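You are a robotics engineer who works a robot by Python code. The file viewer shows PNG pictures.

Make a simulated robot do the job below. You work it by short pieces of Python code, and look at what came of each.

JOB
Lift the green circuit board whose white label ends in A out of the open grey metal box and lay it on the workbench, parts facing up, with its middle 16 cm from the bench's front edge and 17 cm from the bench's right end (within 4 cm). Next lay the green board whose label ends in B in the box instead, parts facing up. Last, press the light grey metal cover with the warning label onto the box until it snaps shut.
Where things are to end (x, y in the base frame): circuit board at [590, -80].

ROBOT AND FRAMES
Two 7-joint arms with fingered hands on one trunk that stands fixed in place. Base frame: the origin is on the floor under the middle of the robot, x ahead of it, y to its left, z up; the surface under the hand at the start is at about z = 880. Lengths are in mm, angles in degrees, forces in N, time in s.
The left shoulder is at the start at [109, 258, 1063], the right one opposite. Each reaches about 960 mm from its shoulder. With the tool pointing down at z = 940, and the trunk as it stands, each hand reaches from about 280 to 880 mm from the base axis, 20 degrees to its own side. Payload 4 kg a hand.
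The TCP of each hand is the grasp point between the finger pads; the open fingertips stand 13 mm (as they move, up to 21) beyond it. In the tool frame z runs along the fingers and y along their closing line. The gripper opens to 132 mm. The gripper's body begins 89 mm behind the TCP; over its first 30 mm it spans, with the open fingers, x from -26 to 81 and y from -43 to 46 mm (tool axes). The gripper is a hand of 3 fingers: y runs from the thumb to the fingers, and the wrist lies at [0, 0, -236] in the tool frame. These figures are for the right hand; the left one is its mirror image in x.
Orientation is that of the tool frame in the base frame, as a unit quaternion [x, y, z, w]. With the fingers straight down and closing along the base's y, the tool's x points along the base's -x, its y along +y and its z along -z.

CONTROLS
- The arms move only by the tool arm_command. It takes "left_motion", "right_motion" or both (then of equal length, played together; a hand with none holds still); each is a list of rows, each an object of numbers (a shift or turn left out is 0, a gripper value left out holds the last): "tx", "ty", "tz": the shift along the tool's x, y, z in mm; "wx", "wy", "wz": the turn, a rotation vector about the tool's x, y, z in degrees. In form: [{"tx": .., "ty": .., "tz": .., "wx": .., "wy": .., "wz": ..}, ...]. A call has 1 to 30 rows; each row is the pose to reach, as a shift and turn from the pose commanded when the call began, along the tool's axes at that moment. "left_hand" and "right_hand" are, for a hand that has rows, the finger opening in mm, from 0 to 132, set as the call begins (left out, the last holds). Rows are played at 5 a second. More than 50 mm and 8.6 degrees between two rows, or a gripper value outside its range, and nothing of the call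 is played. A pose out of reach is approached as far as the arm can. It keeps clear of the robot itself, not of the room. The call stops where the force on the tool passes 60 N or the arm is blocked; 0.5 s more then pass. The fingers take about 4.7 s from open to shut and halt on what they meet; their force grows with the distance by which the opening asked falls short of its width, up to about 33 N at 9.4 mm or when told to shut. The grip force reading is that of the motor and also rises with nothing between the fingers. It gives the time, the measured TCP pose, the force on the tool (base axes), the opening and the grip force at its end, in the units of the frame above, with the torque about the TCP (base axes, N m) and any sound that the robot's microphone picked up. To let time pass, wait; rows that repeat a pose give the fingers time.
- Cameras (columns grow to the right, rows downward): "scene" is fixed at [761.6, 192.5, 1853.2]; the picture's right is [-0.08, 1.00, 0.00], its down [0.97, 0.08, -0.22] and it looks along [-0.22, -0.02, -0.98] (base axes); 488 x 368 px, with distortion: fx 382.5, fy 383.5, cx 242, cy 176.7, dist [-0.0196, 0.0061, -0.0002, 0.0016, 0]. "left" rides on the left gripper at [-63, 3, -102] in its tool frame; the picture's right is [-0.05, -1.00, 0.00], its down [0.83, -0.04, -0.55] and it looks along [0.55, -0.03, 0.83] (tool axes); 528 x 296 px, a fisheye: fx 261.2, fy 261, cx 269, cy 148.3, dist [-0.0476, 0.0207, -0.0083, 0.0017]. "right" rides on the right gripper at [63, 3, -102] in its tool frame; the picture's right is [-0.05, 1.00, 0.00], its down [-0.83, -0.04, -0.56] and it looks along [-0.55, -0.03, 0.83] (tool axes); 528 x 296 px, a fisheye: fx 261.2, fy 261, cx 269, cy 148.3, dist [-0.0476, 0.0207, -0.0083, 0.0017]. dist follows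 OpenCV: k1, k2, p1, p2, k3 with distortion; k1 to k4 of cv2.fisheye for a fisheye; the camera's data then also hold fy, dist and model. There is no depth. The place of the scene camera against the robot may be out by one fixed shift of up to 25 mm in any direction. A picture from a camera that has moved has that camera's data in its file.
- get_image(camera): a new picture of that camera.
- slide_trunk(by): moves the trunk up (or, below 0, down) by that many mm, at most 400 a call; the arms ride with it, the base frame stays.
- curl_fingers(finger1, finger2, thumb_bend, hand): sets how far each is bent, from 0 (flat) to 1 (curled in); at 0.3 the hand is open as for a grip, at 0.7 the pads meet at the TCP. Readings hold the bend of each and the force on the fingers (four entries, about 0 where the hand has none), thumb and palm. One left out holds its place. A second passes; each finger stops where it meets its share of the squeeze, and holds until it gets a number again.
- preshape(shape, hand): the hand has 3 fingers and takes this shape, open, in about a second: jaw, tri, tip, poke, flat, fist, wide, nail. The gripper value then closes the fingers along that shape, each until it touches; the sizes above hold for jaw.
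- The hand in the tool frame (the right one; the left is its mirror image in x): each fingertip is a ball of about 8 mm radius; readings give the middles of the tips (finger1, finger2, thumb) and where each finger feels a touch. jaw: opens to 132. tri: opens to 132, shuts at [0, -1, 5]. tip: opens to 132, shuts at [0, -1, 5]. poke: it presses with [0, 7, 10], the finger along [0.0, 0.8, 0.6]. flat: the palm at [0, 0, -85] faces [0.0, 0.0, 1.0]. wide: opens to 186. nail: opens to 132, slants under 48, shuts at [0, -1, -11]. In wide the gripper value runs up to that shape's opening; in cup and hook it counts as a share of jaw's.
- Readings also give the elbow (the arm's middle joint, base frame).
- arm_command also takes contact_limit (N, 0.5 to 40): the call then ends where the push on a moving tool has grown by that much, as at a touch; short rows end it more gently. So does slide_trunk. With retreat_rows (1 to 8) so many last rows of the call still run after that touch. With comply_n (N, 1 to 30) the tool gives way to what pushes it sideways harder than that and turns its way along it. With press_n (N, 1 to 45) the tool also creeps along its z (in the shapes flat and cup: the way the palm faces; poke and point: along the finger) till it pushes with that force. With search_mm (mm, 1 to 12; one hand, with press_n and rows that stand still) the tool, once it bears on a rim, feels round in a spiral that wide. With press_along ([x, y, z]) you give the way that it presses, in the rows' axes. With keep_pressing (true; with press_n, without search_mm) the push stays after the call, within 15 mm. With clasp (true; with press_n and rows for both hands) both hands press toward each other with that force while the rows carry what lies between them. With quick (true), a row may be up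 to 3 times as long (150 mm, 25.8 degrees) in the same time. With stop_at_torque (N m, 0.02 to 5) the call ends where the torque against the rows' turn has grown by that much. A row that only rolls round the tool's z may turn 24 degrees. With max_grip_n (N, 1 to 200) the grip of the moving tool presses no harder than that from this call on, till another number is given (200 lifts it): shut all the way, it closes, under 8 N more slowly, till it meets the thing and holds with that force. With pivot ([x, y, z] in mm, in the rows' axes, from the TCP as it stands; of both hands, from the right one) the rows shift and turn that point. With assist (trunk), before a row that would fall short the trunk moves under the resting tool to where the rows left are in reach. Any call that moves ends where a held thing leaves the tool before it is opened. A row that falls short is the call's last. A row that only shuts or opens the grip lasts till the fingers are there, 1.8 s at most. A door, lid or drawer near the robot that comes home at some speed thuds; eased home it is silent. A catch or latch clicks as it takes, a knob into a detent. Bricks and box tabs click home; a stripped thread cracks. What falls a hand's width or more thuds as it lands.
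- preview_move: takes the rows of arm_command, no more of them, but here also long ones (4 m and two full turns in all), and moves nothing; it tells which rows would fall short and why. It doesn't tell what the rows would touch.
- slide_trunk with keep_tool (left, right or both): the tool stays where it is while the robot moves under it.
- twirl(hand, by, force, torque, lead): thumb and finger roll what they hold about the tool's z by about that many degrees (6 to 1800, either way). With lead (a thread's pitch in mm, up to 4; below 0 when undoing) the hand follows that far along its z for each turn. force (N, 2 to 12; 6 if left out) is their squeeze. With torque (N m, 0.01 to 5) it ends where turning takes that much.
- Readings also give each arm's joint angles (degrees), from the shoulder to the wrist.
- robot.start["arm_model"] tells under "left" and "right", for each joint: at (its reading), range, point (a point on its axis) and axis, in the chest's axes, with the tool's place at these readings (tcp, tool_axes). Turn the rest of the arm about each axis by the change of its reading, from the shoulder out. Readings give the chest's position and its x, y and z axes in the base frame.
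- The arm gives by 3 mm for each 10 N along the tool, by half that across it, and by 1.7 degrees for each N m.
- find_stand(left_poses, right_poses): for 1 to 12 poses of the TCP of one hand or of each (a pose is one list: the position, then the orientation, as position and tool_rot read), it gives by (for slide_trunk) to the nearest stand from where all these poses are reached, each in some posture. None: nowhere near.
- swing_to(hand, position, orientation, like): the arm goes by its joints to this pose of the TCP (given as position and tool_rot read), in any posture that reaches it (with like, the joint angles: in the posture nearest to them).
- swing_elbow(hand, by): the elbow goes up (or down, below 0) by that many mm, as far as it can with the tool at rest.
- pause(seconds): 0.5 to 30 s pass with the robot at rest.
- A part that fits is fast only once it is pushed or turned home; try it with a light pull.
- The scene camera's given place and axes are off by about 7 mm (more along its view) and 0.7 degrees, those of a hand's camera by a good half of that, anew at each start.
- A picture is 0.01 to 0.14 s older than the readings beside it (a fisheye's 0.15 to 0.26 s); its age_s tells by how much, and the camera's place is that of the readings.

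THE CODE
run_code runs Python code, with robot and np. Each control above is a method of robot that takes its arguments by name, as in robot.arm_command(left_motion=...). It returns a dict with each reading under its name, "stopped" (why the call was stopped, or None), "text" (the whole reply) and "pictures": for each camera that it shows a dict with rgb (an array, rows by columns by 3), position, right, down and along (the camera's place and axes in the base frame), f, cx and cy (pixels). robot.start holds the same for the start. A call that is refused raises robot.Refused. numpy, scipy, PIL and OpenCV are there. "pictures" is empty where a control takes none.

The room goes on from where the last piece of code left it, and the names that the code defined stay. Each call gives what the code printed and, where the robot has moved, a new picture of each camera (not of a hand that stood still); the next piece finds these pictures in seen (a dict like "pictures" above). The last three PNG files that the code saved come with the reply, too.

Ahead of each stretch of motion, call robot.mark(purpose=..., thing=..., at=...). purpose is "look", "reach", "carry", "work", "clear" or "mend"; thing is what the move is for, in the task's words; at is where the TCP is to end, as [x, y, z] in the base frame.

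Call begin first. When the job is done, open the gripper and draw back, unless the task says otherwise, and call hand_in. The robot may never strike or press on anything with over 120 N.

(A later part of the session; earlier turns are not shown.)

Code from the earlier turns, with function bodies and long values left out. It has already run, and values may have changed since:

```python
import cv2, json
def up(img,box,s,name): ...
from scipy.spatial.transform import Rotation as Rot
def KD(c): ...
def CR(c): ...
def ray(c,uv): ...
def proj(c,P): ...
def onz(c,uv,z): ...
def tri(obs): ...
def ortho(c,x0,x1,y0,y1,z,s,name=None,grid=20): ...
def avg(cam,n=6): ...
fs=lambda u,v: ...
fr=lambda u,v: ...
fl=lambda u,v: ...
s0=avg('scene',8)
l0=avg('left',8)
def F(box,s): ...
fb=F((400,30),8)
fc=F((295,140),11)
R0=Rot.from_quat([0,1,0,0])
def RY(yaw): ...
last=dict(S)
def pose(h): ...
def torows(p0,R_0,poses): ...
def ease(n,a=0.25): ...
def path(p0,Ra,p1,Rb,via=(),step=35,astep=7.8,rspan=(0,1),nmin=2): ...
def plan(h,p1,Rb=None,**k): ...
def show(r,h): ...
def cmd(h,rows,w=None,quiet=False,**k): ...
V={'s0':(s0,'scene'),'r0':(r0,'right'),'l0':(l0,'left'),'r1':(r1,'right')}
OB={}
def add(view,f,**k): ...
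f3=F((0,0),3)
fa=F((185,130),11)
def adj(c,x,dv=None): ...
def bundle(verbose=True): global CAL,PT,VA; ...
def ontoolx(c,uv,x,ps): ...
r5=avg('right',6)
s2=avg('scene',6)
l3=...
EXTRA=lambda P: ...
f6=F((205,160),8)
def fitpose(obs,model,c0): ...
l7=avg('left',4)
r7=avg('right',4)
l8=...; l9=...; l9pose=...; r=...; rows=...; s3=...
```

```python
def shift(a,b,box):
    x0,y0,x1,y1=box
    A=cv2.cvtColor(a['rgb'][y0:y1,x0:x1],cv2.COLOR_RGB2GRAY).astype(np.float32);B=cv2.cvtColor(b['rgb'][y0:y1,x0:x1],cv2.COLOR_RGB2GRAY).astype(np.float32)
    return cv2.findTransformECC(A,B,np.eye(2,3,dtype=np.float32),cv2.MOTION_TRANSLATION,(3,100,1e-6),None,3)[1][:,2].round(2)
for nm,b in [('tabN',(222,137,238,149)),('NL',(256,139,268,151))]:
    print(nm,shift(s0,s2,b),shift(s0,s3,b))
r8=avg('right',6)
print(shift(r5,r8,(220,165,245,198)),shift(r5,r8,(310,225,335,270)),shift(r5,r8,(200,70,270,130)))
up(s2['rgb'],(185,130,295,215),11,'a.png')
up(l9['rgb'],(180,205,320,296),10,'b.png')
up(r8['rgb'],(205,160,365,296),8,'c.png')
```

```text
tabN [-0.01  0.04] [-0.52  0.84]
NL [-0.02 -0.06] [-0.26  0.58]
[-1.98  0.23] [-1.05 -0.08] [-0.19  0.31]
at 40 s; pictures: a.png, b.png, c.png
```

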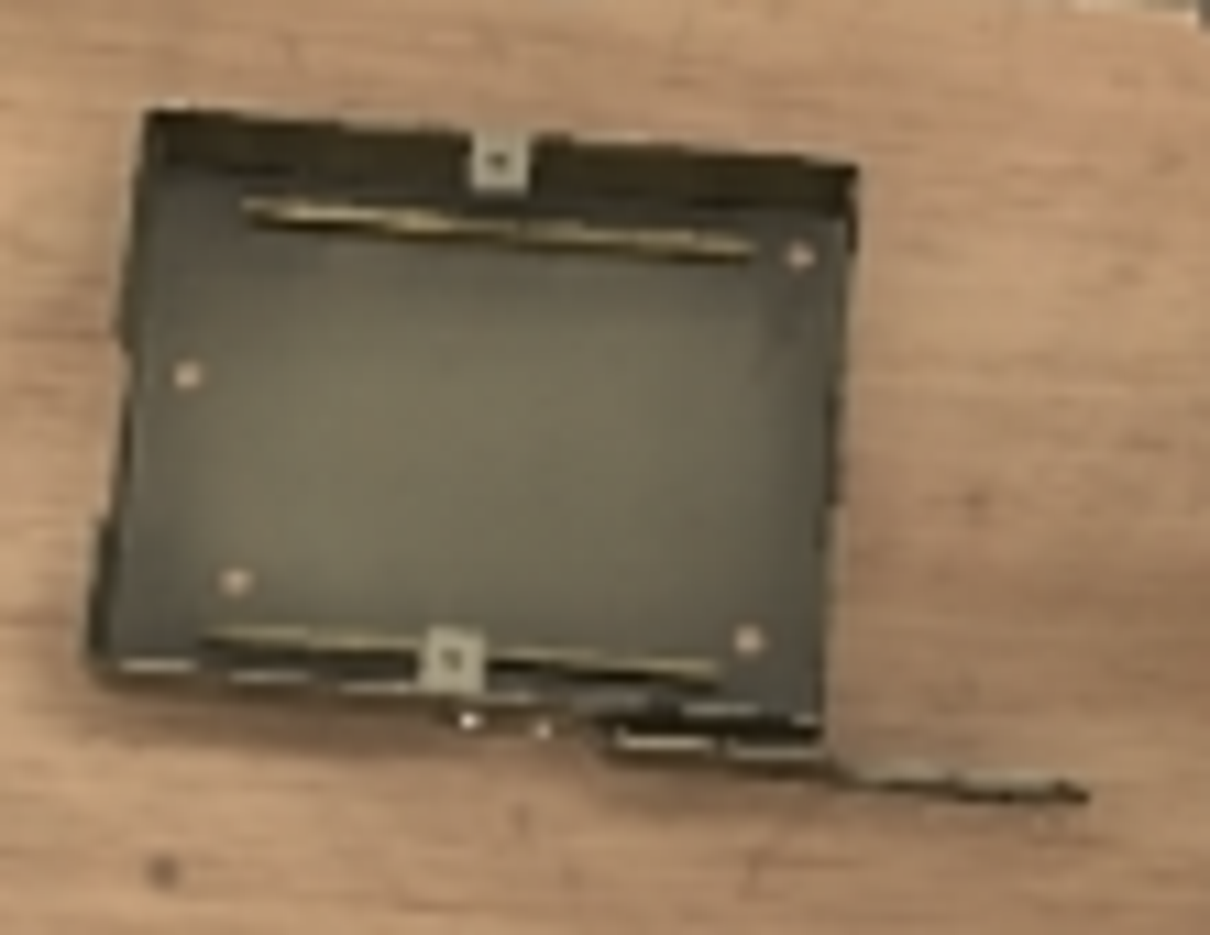

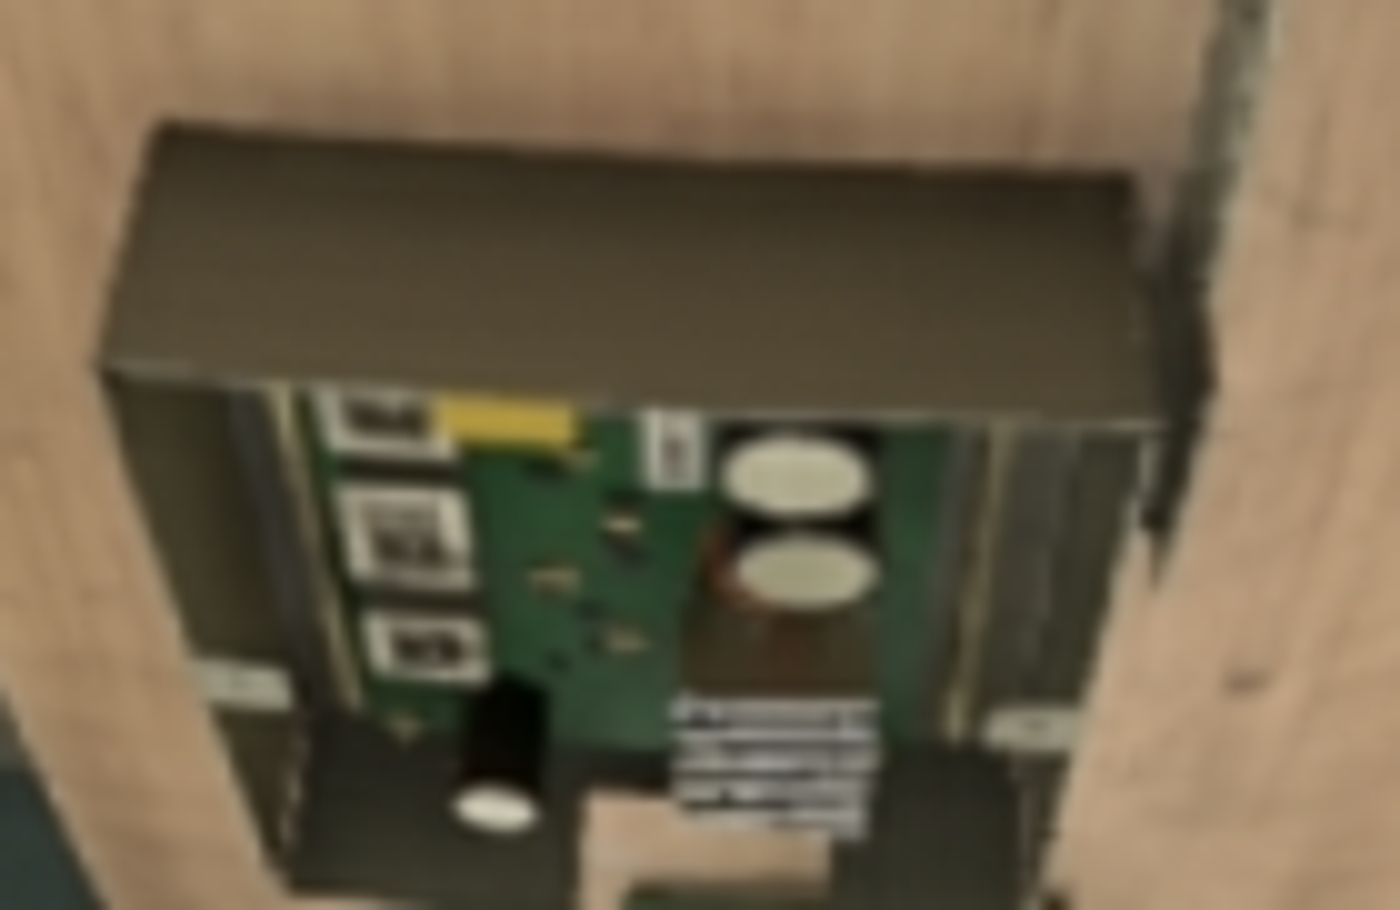

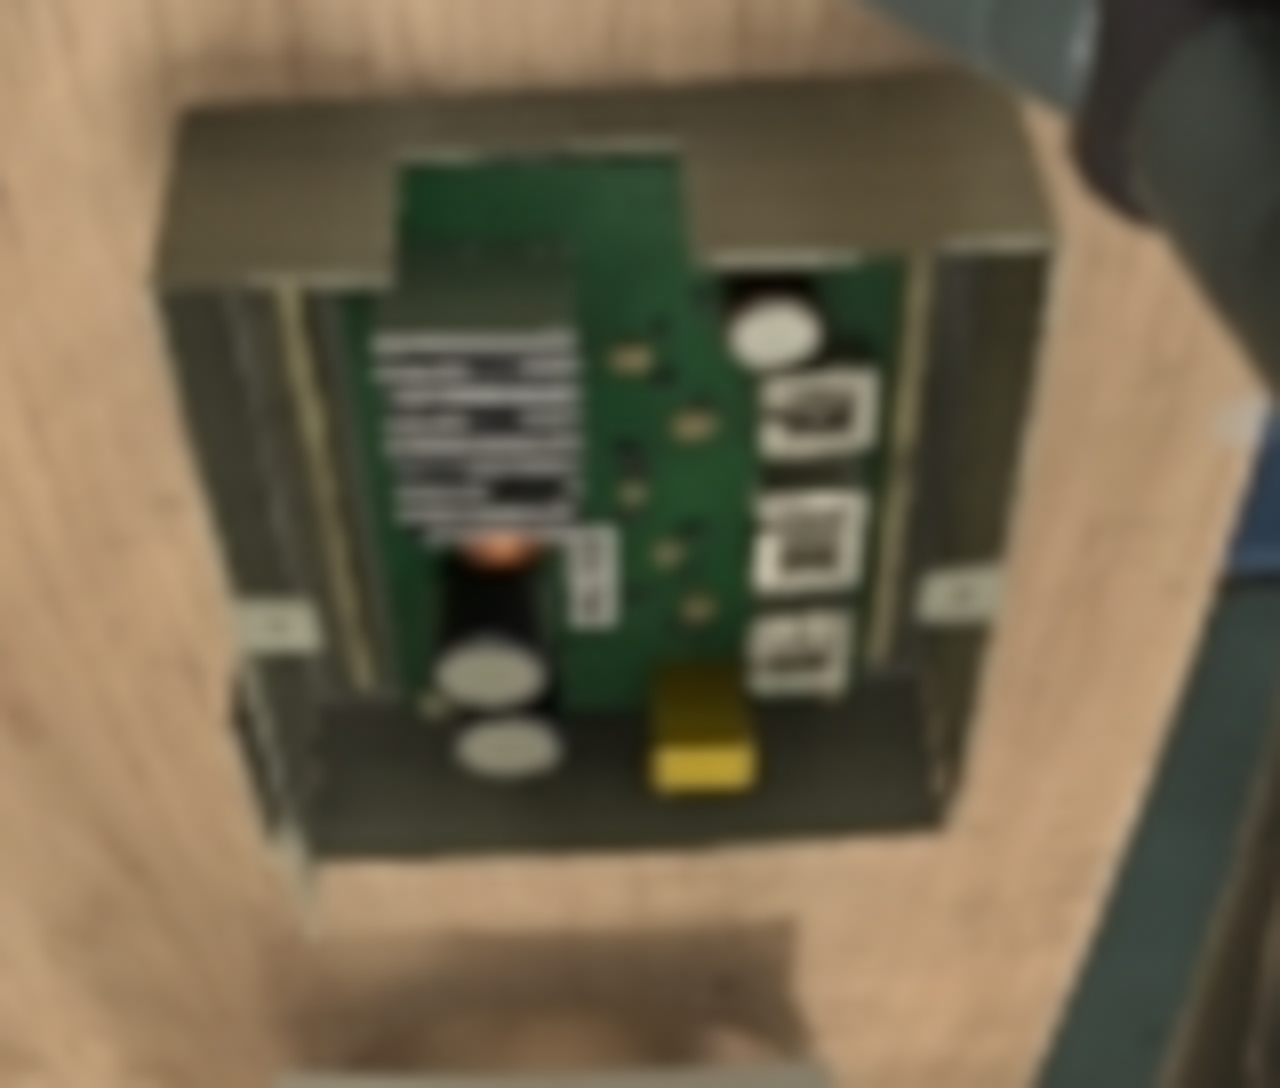

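```python
V['l8']=(l8,'left');V['l9']=(l9,'left');V['r8']=(r8,'right'); f9=F((180,205),10)
add('s0',fa,tF2=(452,669),tN2=(493,170),NR2=(143,119),NL2=(855,170))
add('l8',f3,tF2=(1023,213),tN2=(358,206),knot=(1102,416),FR2=(977,584))
add('l9',f9,tF2=(1037,726),tN2=(238,684),NL2=(96,362),FL2=(1156,426),NR2=(283,891),knot=(1245,680))
add('r8',f6,tF2=(277,626),tN2=(962,594),FR2=(153,290),NR2=(1056,239),NL2=(947,829),FL2=(306,862))
add('l9',f3,cNR=(551,539),cFR=(1013,561),chN=(548,261),chF=(1044,286),chR=(793,529),lbNL=(712,66),lbFL=(906,77))
add('s0',fc,lbNL=(740,405),lbFL=(735,585)); add('l0',F((145,0),9),lbNL=(317,227))
OB.pop('cNRb')
E0=EXTRA
EXTRA=lambda P:E0(P)+[(P['cornerNR'][2]-P[k][2])/.3 for k in('NR2','NL2','FR2','FL2')]+[(P['tabfar'][2]-P[k][2])/.3 for k in('tF2','tN2','tabnear')]+[(P['cNR'][2]-P[k][2])/.5 for k in('cNL','cFR','chN','chF','chR','chL','lbNL','lbFL')]
bundle(False)
for k in PT:
    if k[0]=='c' and k[1] in 'NFh' or k[-1]=='2' and k[0] in 'tNF': print(k,PT[k].round(1),{v:float(np.linalg.norm(proj(VA[v],PT[k])[0]-uv).round(1)) for v,uv in OB[k].items()})
c=VA['l9']
print('thumb DIP',ontoolx(c,f3(1268,462),-10,l9pose),'PIP',ontoolx(c,f3(1293,608),-11,l9pose),'f DIP',ontoolx(c,f3(293,349),-21,l9pose),ontoolx(c,f3(236,487),-23,l9pose))
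ortho(c,480,660,335,520,PT['chR'][2],6,'a.png',10)
ortho(VA['s0'],480,660,335,540,924,5,'b.png',10)
```

```text
[[ 8.34 14.08  6.63 -0.21  0.11  0.04]
 [ 4.83  3.04  1.86 -0.3   0.43  0.2 ]
 [ 2.52 -1.14  0.67 -0.46  0.2  -0.21]] cost 156.3845404942826
cNR [502.  345.3 937.3] {'s0': 0.2, 'l0': 0.6, 'r0': 1.0, 'r1': 0.7, 'l9': 0.3}
cNL [502.3 515.9 937.3] {'s0': 0.3, 'l0': 0.2}
cFR [636.4 345.7 937.6] {'s0': 0.4, 'r0': 0.3, 'r1': 1.7, 'l3': 0.5, 'l9': 0.3}
chN [511.7 430.5 937.4] {'s0': 0.3, 'l0': 0.2, 'l9': 0.0}
chR [572.1 354.6 937.3] {'s0': 0.1, 'l0': 0.0, 'r0': 0.2, 'l9': 0.1}
chL [573.3 507.5 937.3] {'s0': 0.1, 'l0': 0.0}
chF [626.8 430.4 937.3] {'s0': 0.1, 'l9': 0.0}
cFRb [635.8 346.  924.3] {'r0': 0.7, 'r1': 0.6, 'l3': 0.2}
tF2 [608.6 149.7 923.7] {'s0': 0.1, 'l8': 0.0, 'l9': 0.0, 'r8': 0.1}
tN2 [492.9 148.8 923.9] {'s0': 0.2, 'l8': 0.1, 'l9': 0.4, 'r8': 0.4}
NR2 [487.8  66.9 924. ] {'s0': 0.3, 'l9': 0.2, 'r8': 0.2}
NL2 [486.3 231.7 923.9] {'s0': 0.4, 'l9': 0.3, 'r8': 0.3}
FR2 [615.2  67.5 924.4] {'l8': 0.2, 'r8': 0.3}
FL2 [614.5 232.2 924.1] {'l9': 0.2, 'r8': 0.2}
thumb DIP [-10.  -69.8 -20.3] PIP [-11.  -56.5 -51.2] f DIP [-21.   70.2 -20.4] [-23.   55.9 -53.3]
at 40 s; pictures: a.png, b.png
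```

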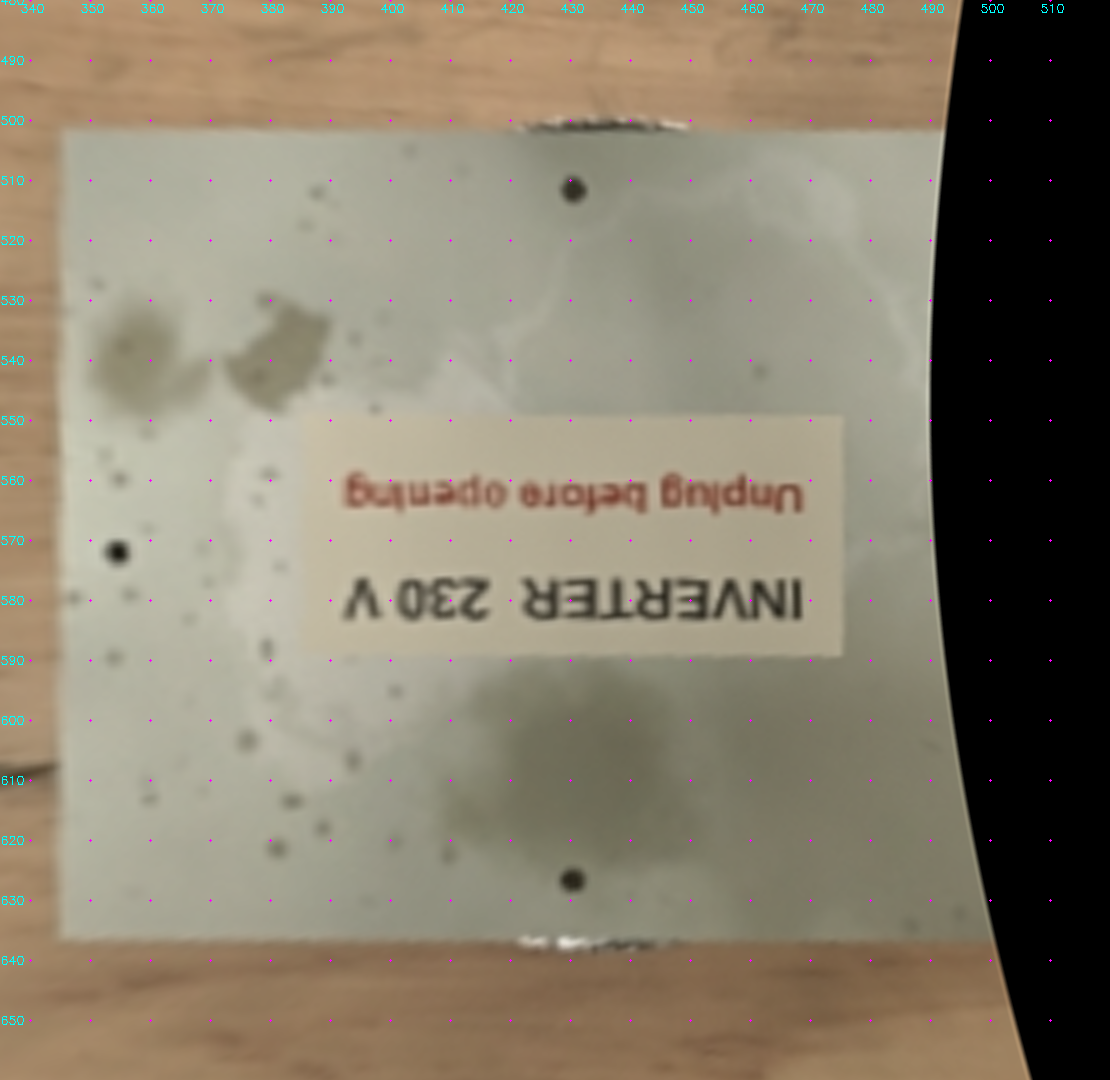

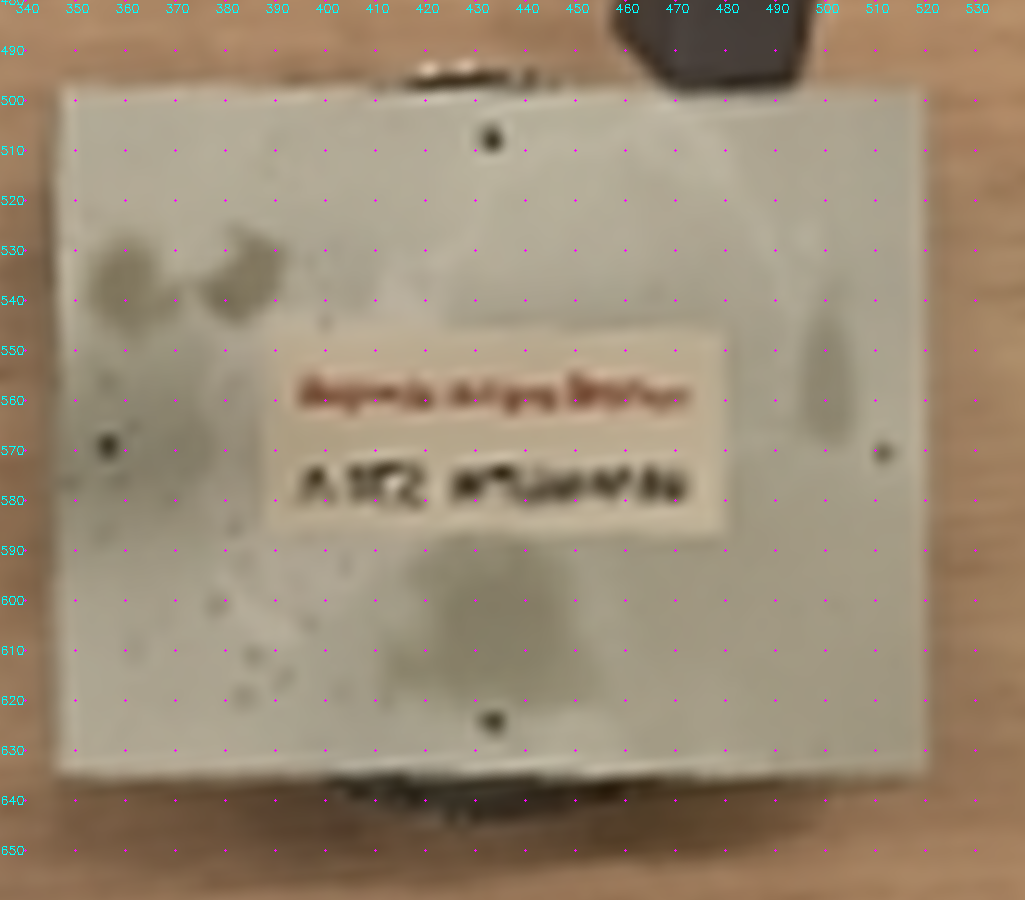

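```python
robot.mark(purpose='reach',thing='light grey metal cover',at=[569,430.5,937])
r=robot.preshape(shape='wide',hand='left'); last.update(r); show(r,'left')
r=cmd('left',plan('left',[569,430.5,941],RY(90),step=15),w=147)
l10=avg('left',5); l10pose=pose('left'); up(l10['rgb'],(0,0,528,296),3,'a.png')
```

```text
stopped None t 41.0
  left_position [569.4, 429.2, 999.5]
  left_tool_rot [-0.707, 0.707, 0.0, 0.001]
  left_ft_force [-0.1, 0.3, 0.3]
  left_moment [-0.02, -0.01, 0.01]
  left_gripper_width 185.7
  left_grip_force 0.1
  left_shape wide
  left_bend [0.02, 0.02, 0.0]
  left_finger forces [0.0, 0.0, 0.0, 0.1, 0.0, 0.0]
  left_fingertips [[-11.7, 102.1, -11.8], [11.8, 101.5, -12.2], [-0.2, -100.9, -14.5]]
  left_joint angles [151.8, 69.1, -120.1, 88.4, -75.8, 101.9, 16.7]
  left_elbow [225.1, 565.0, 1153.7]
  ypr [ 9.e+01 -8.e-02  8.e-02]
stopped None t 42.5
  left_position [568.9, 430.9, 942.1]
  left_tool_rot [-0.707, 0.707, 0.0, 0.001]
  left_ft_force [-0.5, -0.5, 0.0]
  left_moment [-0.02, -0.03, 0.01]
  left_gripper_width 145.5
  left_grip_force 0.1
  left_shape wide
  left_bend [0.25, 0.24, 0.25]
  left_finger forces [0.0, 0.0, 0.1, 0.1, 0.0, 0.0]
  left_fingertips [[-11.2, 78.4, 2.3], [12.5, 81.2, 0.9], [-0.7, -78.9, 0.7]]
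  left_joint angles [146.9, 72.0, -120.9, 91.9, -78.6, 96.3, 17.4]
  left_elbow [222.3, 572.4, 1132.4]
  left joints allow a turn about the tool's z of [190.0, -150.0]
  ypr [ 9.e+01 -8.e-02  8.e-02]
at 42 s; pictures: scene, left, a.png
```

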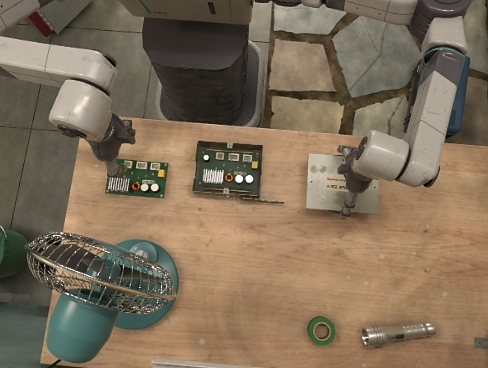

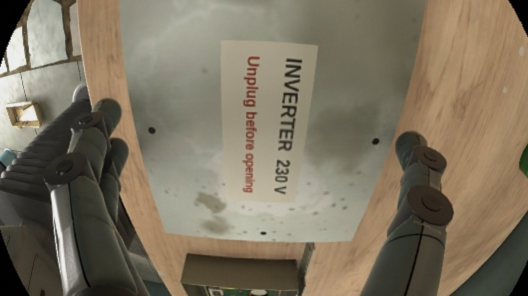

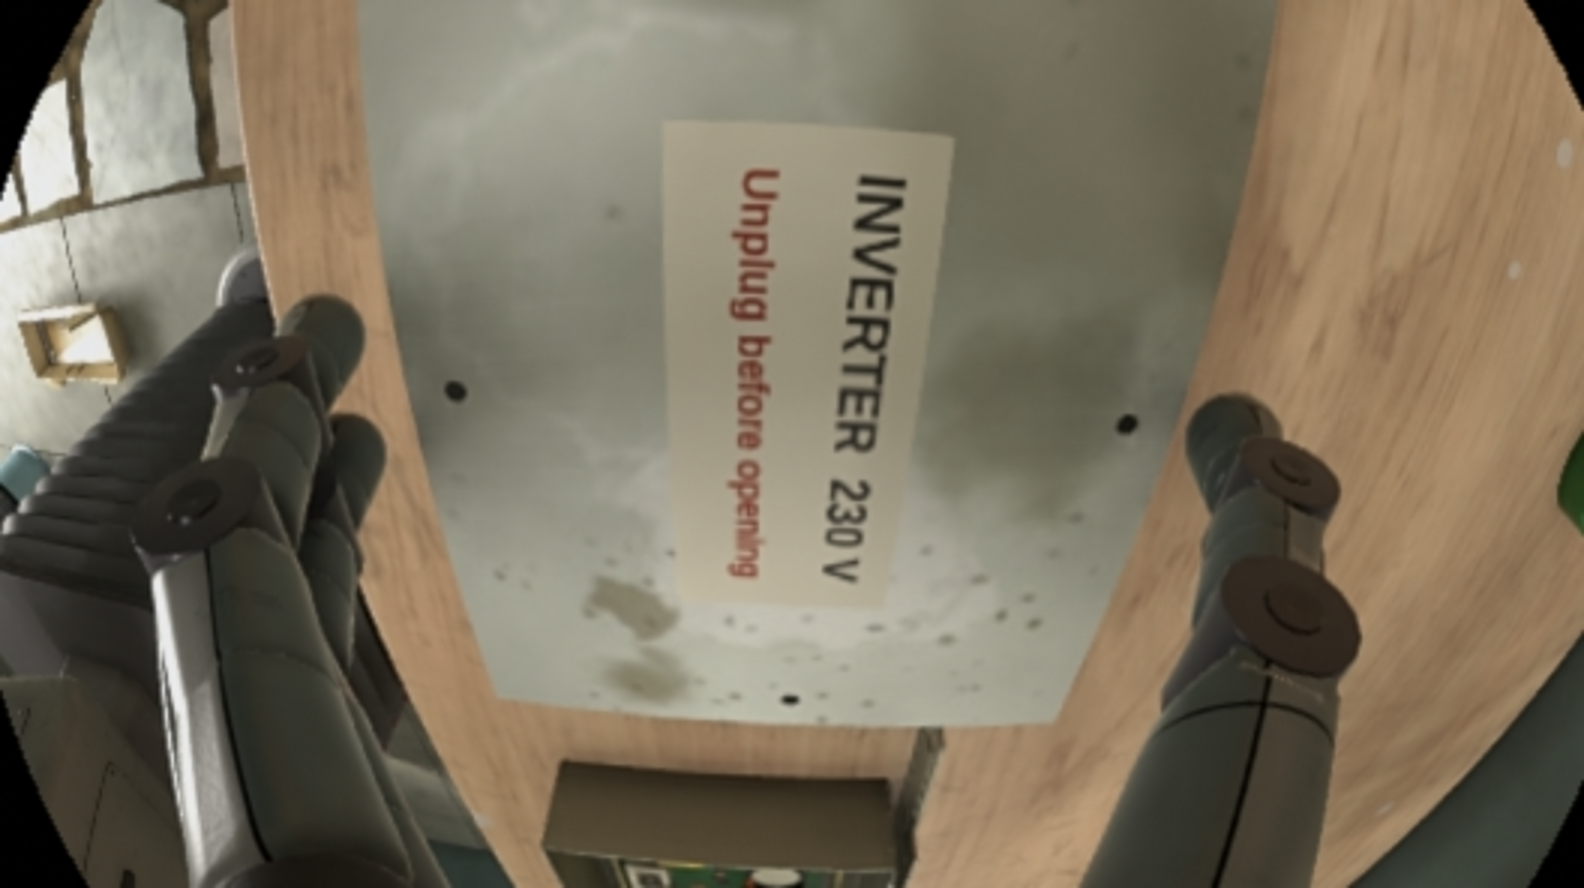

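```python
V['l10']=(l10,'left')
add('l10',f3,cNR=(497,697),cFR=(1054,721),chN=(455,391),chF=(1127,424),chR=(791,700),lbNL=(663,121),lbFL=(955,136))
bundle(False)
for k in('cNR','cFR','chN','chF','chR','tF2','tN2'): print(k,PT[k].round(1))
cc=(PT['chN']+PT['chF'])/2; print(cc)
assert abs(cc[2]-937.3)<1.5
r=cmd('left',plan('left',[cc[0]+.3,cc[1],cc[2]-1.5],RY(90),step=3),contact_limit=4)
r=cmd('left',[{}],w=100,max_grip_n=22)
l11=avg('left',5); l11pose=pose('left'); up(l11['rgb'],(0,0,528,296),3,'a.png')
```

```text
[[ 8.45 14.14  6.65 -0.2   0.1   0.02]
 [ 4.78  3.03  1.84 -0.3   0.44  0.18]
 [ 2.52 -1.13  0.7  -0.47  0.21 -0.23]] cost 158.32278522036978
cNR [501.7 345.3 937.3]
cFR [636.3 345.7 937.6]
chN [511.6 430.5 937.2]
chF [626.6 430.4 937.2]
chR [572.1 354.5 937.3]
tF2 [608.6 149.7 923.7]
tN2 [492.8 148.7 923.9]
[569.10206974 430.46045123 937.21341584]
stopped None t 43.4
  left_position [570.8, 431.0, 935.9]
  left_tool_rot [-0.707, 0.707, 0.0, 0.001]
  left_ft_force [-0.1, 0.6, -0.5]
  left_moment [-0.01, 0.03, -0.02]
  left_gripper_width 144.7
  left_grip_force 0.1
  left_shape wide
  left_bend [0.24, 0.23, 0.22]
  left_finger forces [0.0, 0.1, 0.0, 0.2, 0.0, 0.0]
  left_fingertips [[-12.0, 81.2, 1.2], [12.5, 81.2, 0.9], [0.4, -81.7, 0.2]]
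  left_joint angles [146.3, 72.0, -121.0, 92.1, -78.8, 95.6, 17.5]
  left_elbow [220.4, 575.4, 1135.7]
  left joints allow a turn about the tool's z of [190.0, -150.0]
  ypr [ 9.e+01 -8.e-02  8.e-02]
stopped None t 44.6
  left_position [570.0, 430.5, 936.5]
  left_tool_rot [0.707, -0.707, 0.002, -0.003]
  left_ft_force [-1.0, 0.0, 2.6]
  left_mean force [-0.12, 0.23, 0.88]
  left_moment [0.0, -0.23, 0.03]
  left_gripper_width 128.8
  left_grip_force 22.2
  left_shape wide
  left_bend [0.32, 0.31, 0.31]
  left_finger forces [12.9, 9.7, 0.1, 0.0, 21.8, 0.1]
  left_fingertips [[-11.4, 70.3, 4.9], [12.5, 72.2, 6.3], [-0.3, -75.9, 4.2]]
  left_touch [[-12.6, 65.8, 4.7], [12.1, 65.7, 3.5], [0.2, -70.1, 3.0]]
  left_joint angles [146.4, 72.1, -120.9, 92.2, -78.8, 95.5, 17.5]
  left_elbow [220.4, 575.4, 1135.7]
  left joints allow a turn about the tool's z of [190.0, -150.0]
  ypr [ 9.0e+01 -4.1e-01  8.0e-02]
at 45 s; pictures: scene, left, a.png
```

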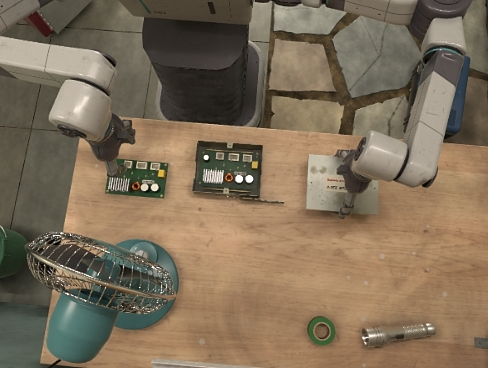

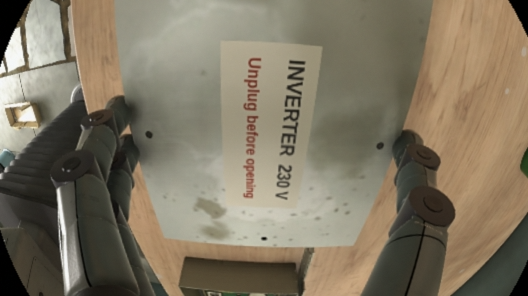

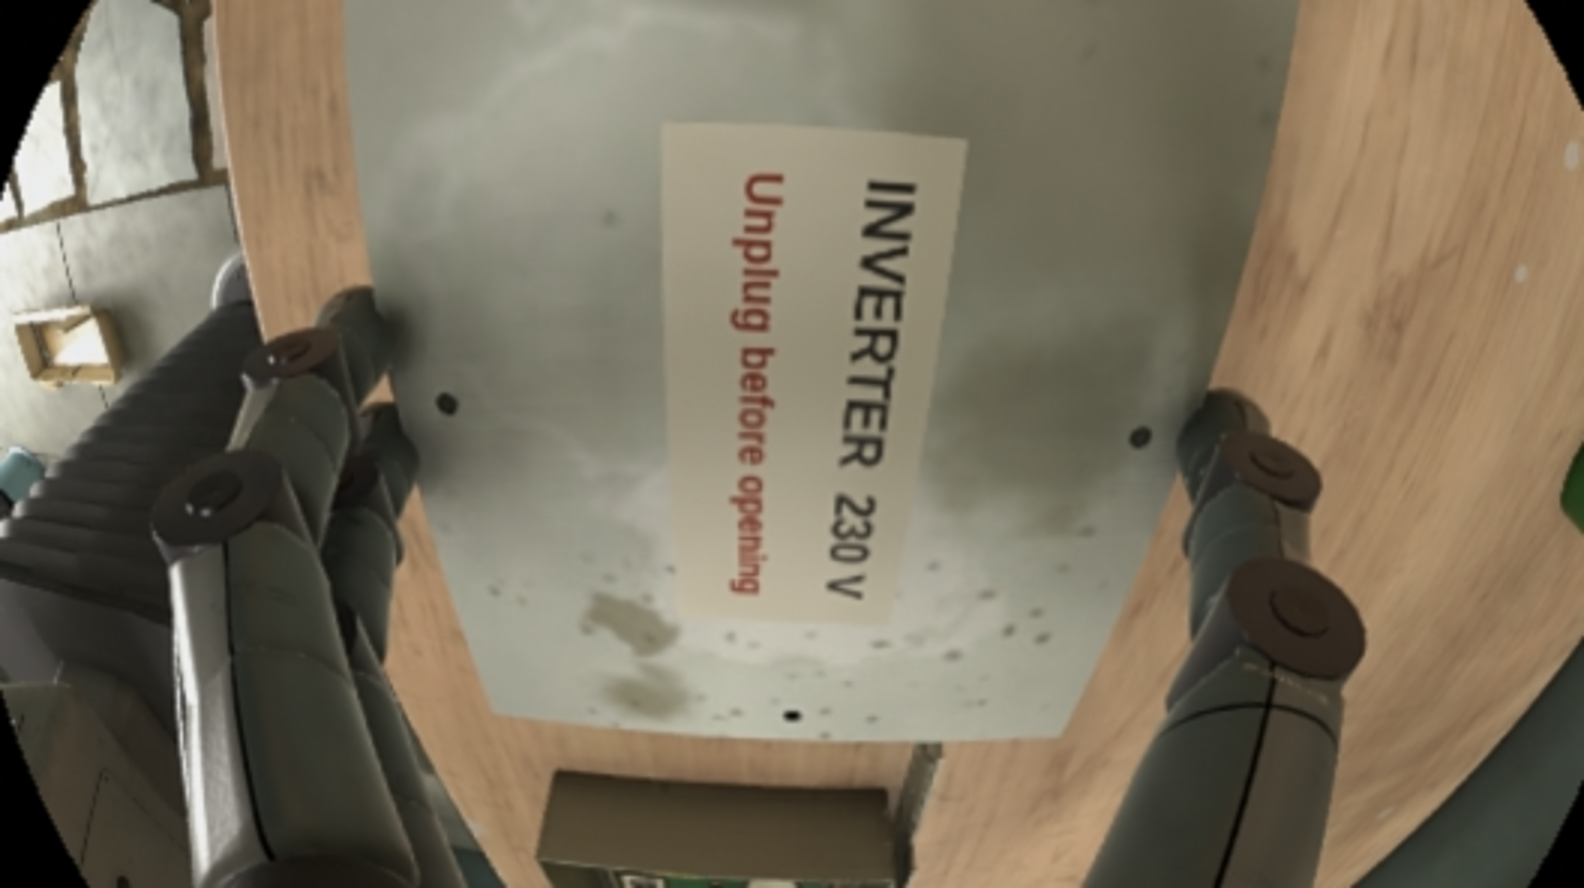

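```python
robot.mark(purpose='carry',thing='light grey metal cover',at=[551,149.4,925])
r=cmd('left',plan('left',[569.5,429,962],RY(90),step=8))
l12=avg('left',5); l12pose=pose('left'); up(l12['rgb'],(0,0,528,296),3,'a.png')
def blob(c,uv,rad=6):
    g=c['rgb'].astype(float).mean(2); u,v=uv
    for i in range(3):
        iu,iv=int(round(u)),int(round(v)); w=g[iv-rad:iv+rad+1,iu-rad:iu+rad+1]
        m=np.clip((np.median(w)*.7+w.min()*.3)-w,0,None); yy,xx=np.mgrid[-rad:rad+1,-rad:rad+1]
        u=iu+(m*xx).sum()/m.sum(); v=iv+(m*yy).sum()/m.sum()
    return np.array([u,v])
H11={k:blob(l11,f3(*uv)) for k,uv in dict(chN=(447,404),chF=(1140,437),chR=(793,716)).items()}
print(H11,{k:blob(l12,uv) for k,uv in H11.items()})
```

```text
stopped None t 45.9
  left_position [569.5, 430.5, 962.0]
  left_tool_rot [-0.707, 0.707, 0.004, -0.006]
  left_ft_force [-0.5, 0.6, -2.3]
  left_moment [0.03, 0.01, 0.0]
  left_gripper_width 127.9
  left_grip_force 21.7
  left_shape wide
  left_bend [0.32, 0.32, 0.31]
  left_finger forces [12.4, 9.7, 0.0, 0.1, 21.2, 0.0]
  left_fingertips [[-11.4, 70.3, 4.9], [12.2, 70.8, 6.4], [-0.3, -75.9, 4.2]]
  left_touch [[-11.3, 66.4, 3.7], [12.1, 66.3, 3.5], [0.0, -71.0, 4.0]]
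  left_joint angles [147.3, 70.8, -119.3, 90.3, -77.4, 99.0, 17.2]
  left_elbow [224.2, 570.2, 1140.3]
  left joints allow a turn about the tool's z of [190.0, -150.0]
  ypr [90.    0.81 -0.16]
{'chN': array([148.5109452 , 134.27192849]), 'chF': array([379.74792394, 145.30694118]), 'chR': array([263.62929047, 238.09750313])} {'chN': array([138.42619957, 144.06956666]), 'chF': array([379.83000377, 146.43271768]), 'chR': array([264.07969423, 243.8070261 ])}
at 46 s; pictures: scene, left, a.png
```

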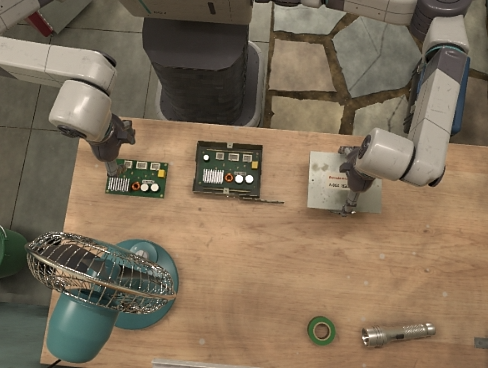

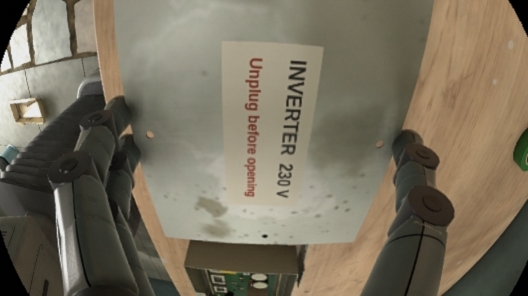

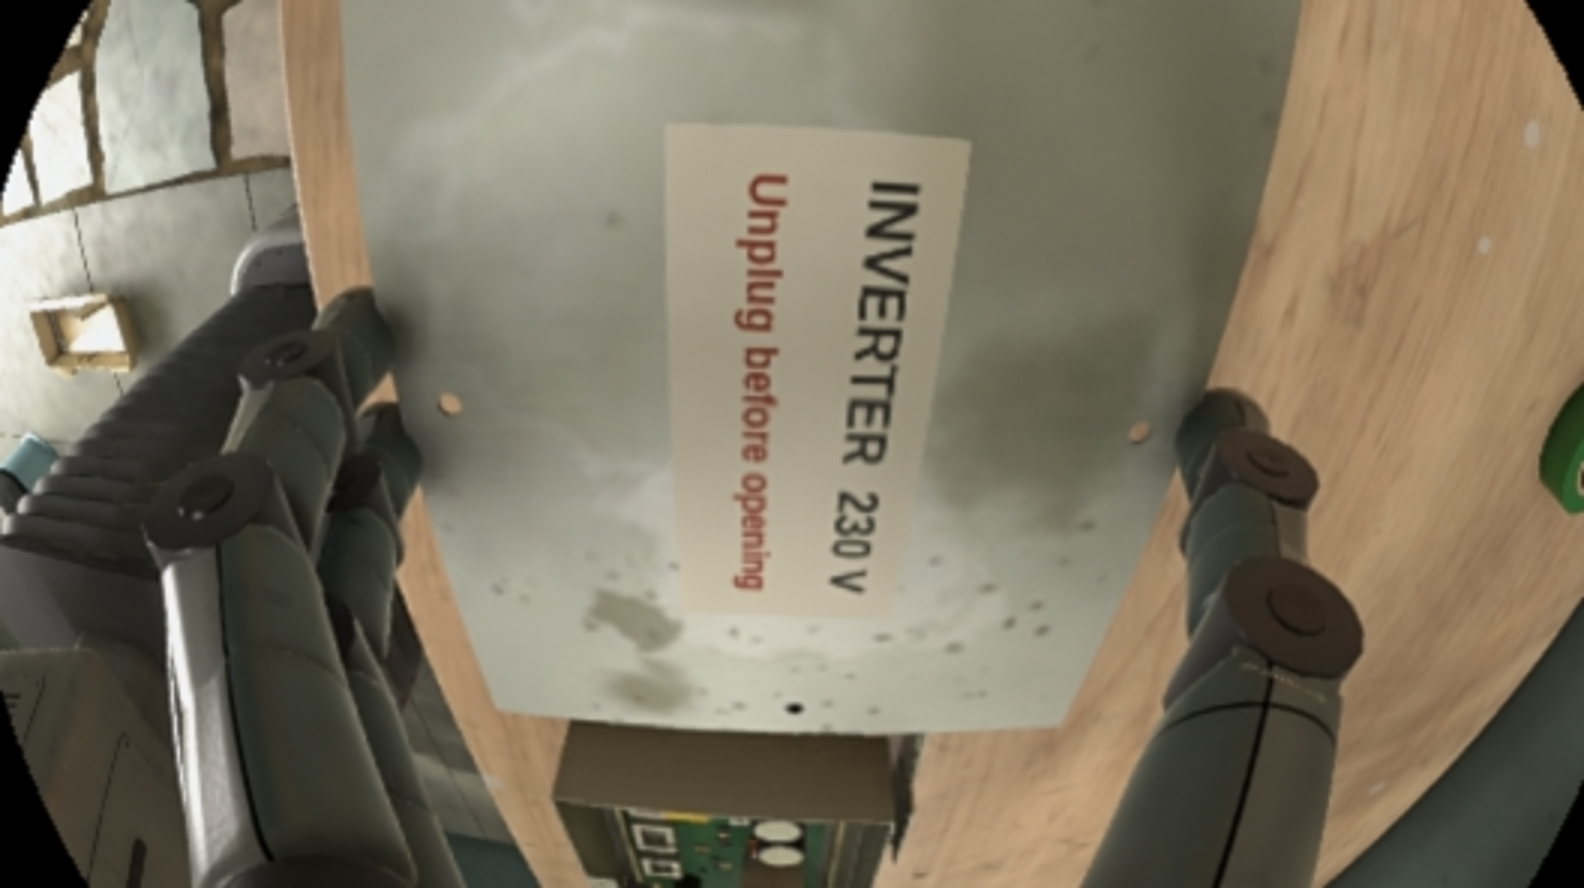

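```python
CM={k:PT[k].copy() for k in('cNR','cFR','cNL','chN','chF','chR','chL','lbNL','lbFL')}; CC=cc.copy()
c=adj(l12,CAL[2])
obs=[(c,n,f3(*uv)) for n,uv in dict(cNR=(497,708),cFR=(1061,724),chN=(450,404),chF=(1139,432),chR=(795,708),lbNL=(666,123),lbFL=(972,142)).items()]
x=fitpose(obs,CM,CC)
BC=(PT['tF2']+PT['tN2'])/2; d=PT['tF2']-PT['tN2']; byaw=np.degrees(np.arctan2(d[1],d[0])); print(BC,byaw,np.mean([PT[k] for k in('NR2','NL2','FR2','FL2')],0))
def toolfor(x,ps,ctarget,yaw):
    Rc=Rot.from_rotvec(np.radians(x[3:])); D=Rot.from_euler('z',yaw,degrees=True)*Rc.inv()
    return np.array(ctarget)+D.apply(ps[0]-(CC+x[:3])),D*ps[1]
pt,Rt=toolfor(x,l12pose,[BC[0],BC[1],947],byaw); print(pt,(Rt*R0.inv()).as_euler('zyx',degrees=True))
assert np.abs(x[3:]).max()<5
rows=plan('left',pt,Rt,via=[[560,330,975],[pt[0],pt[1]+10,975]],step=28)
pv=robot.preview_move(left_motion=rows)['text'];print(len(rows),pv)
if pv.startswith('every'):
    r=cmd('left',rows)
    l13=avg('left',5); l13pose=pose('left'); up(l13['rgb'],(0,0,528,296),3,'a.png')
    r9=avg('right',6); up(r9['rgb'],(205,160,365,296),8,'b.png')
```

```text
[ 0.28 -2.73 22.68  0.89  1.83 -0.15] [0.1 0.5 0.1 0.3 0.1 0.2 0.4]
[550.70674048 149.18418594 923.82503354] 0.47131722190761427 [550.9104367  149.54512598 924.10683365]
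[550.73146142 151.99019805 949.06516713] [90.59942419 -1.02812822 -1.04064178]
13 every row is in reach
left fingertips at the last pose, as now bent (base frame): [[479.0, 161.0, 941.0], [480.0, 137.0, 940.0], [626.0, 151.0, 945.0]]
stopped stopped in row 6 (left hand): the held thing left the tool; the commanded pose is now the measured one t 47.4
  left_position [560.2, 326.6, 966.7]
  left_tool_rot [-0.707, 0.707, -0.005, -0.001]
  left_ft_force [-0.3, -0.6, 0.0]
  left_moment [0.0, -0.01, -0.02]
  left_gripper_width 98.0
  left_grip_force 0.0
  left_shape wide
  left_bend [0.4, 0.39, 0.41]
  left_finger forces [0.0, 0.0, 0.1, 0.1, 0.1, 0.0]
  left_fingertips [[-12.6, 57.9, 4.5], [11.8, 59.9, 4.8], [-0.7, -58.4, 4.1]]
  left_joint angles [148.1, 63.3, -119.6, 98.3, -71.9, 94.2, 31.2]
  left_elbow [254.7, 551.2, 1165.6]
  left joints allow a turn about the tool's z of [200.0, -140.0]
  ypr [90.   -0.32 -0.49]
at 47 s; pictures: scene, left, a.png, b.png
```

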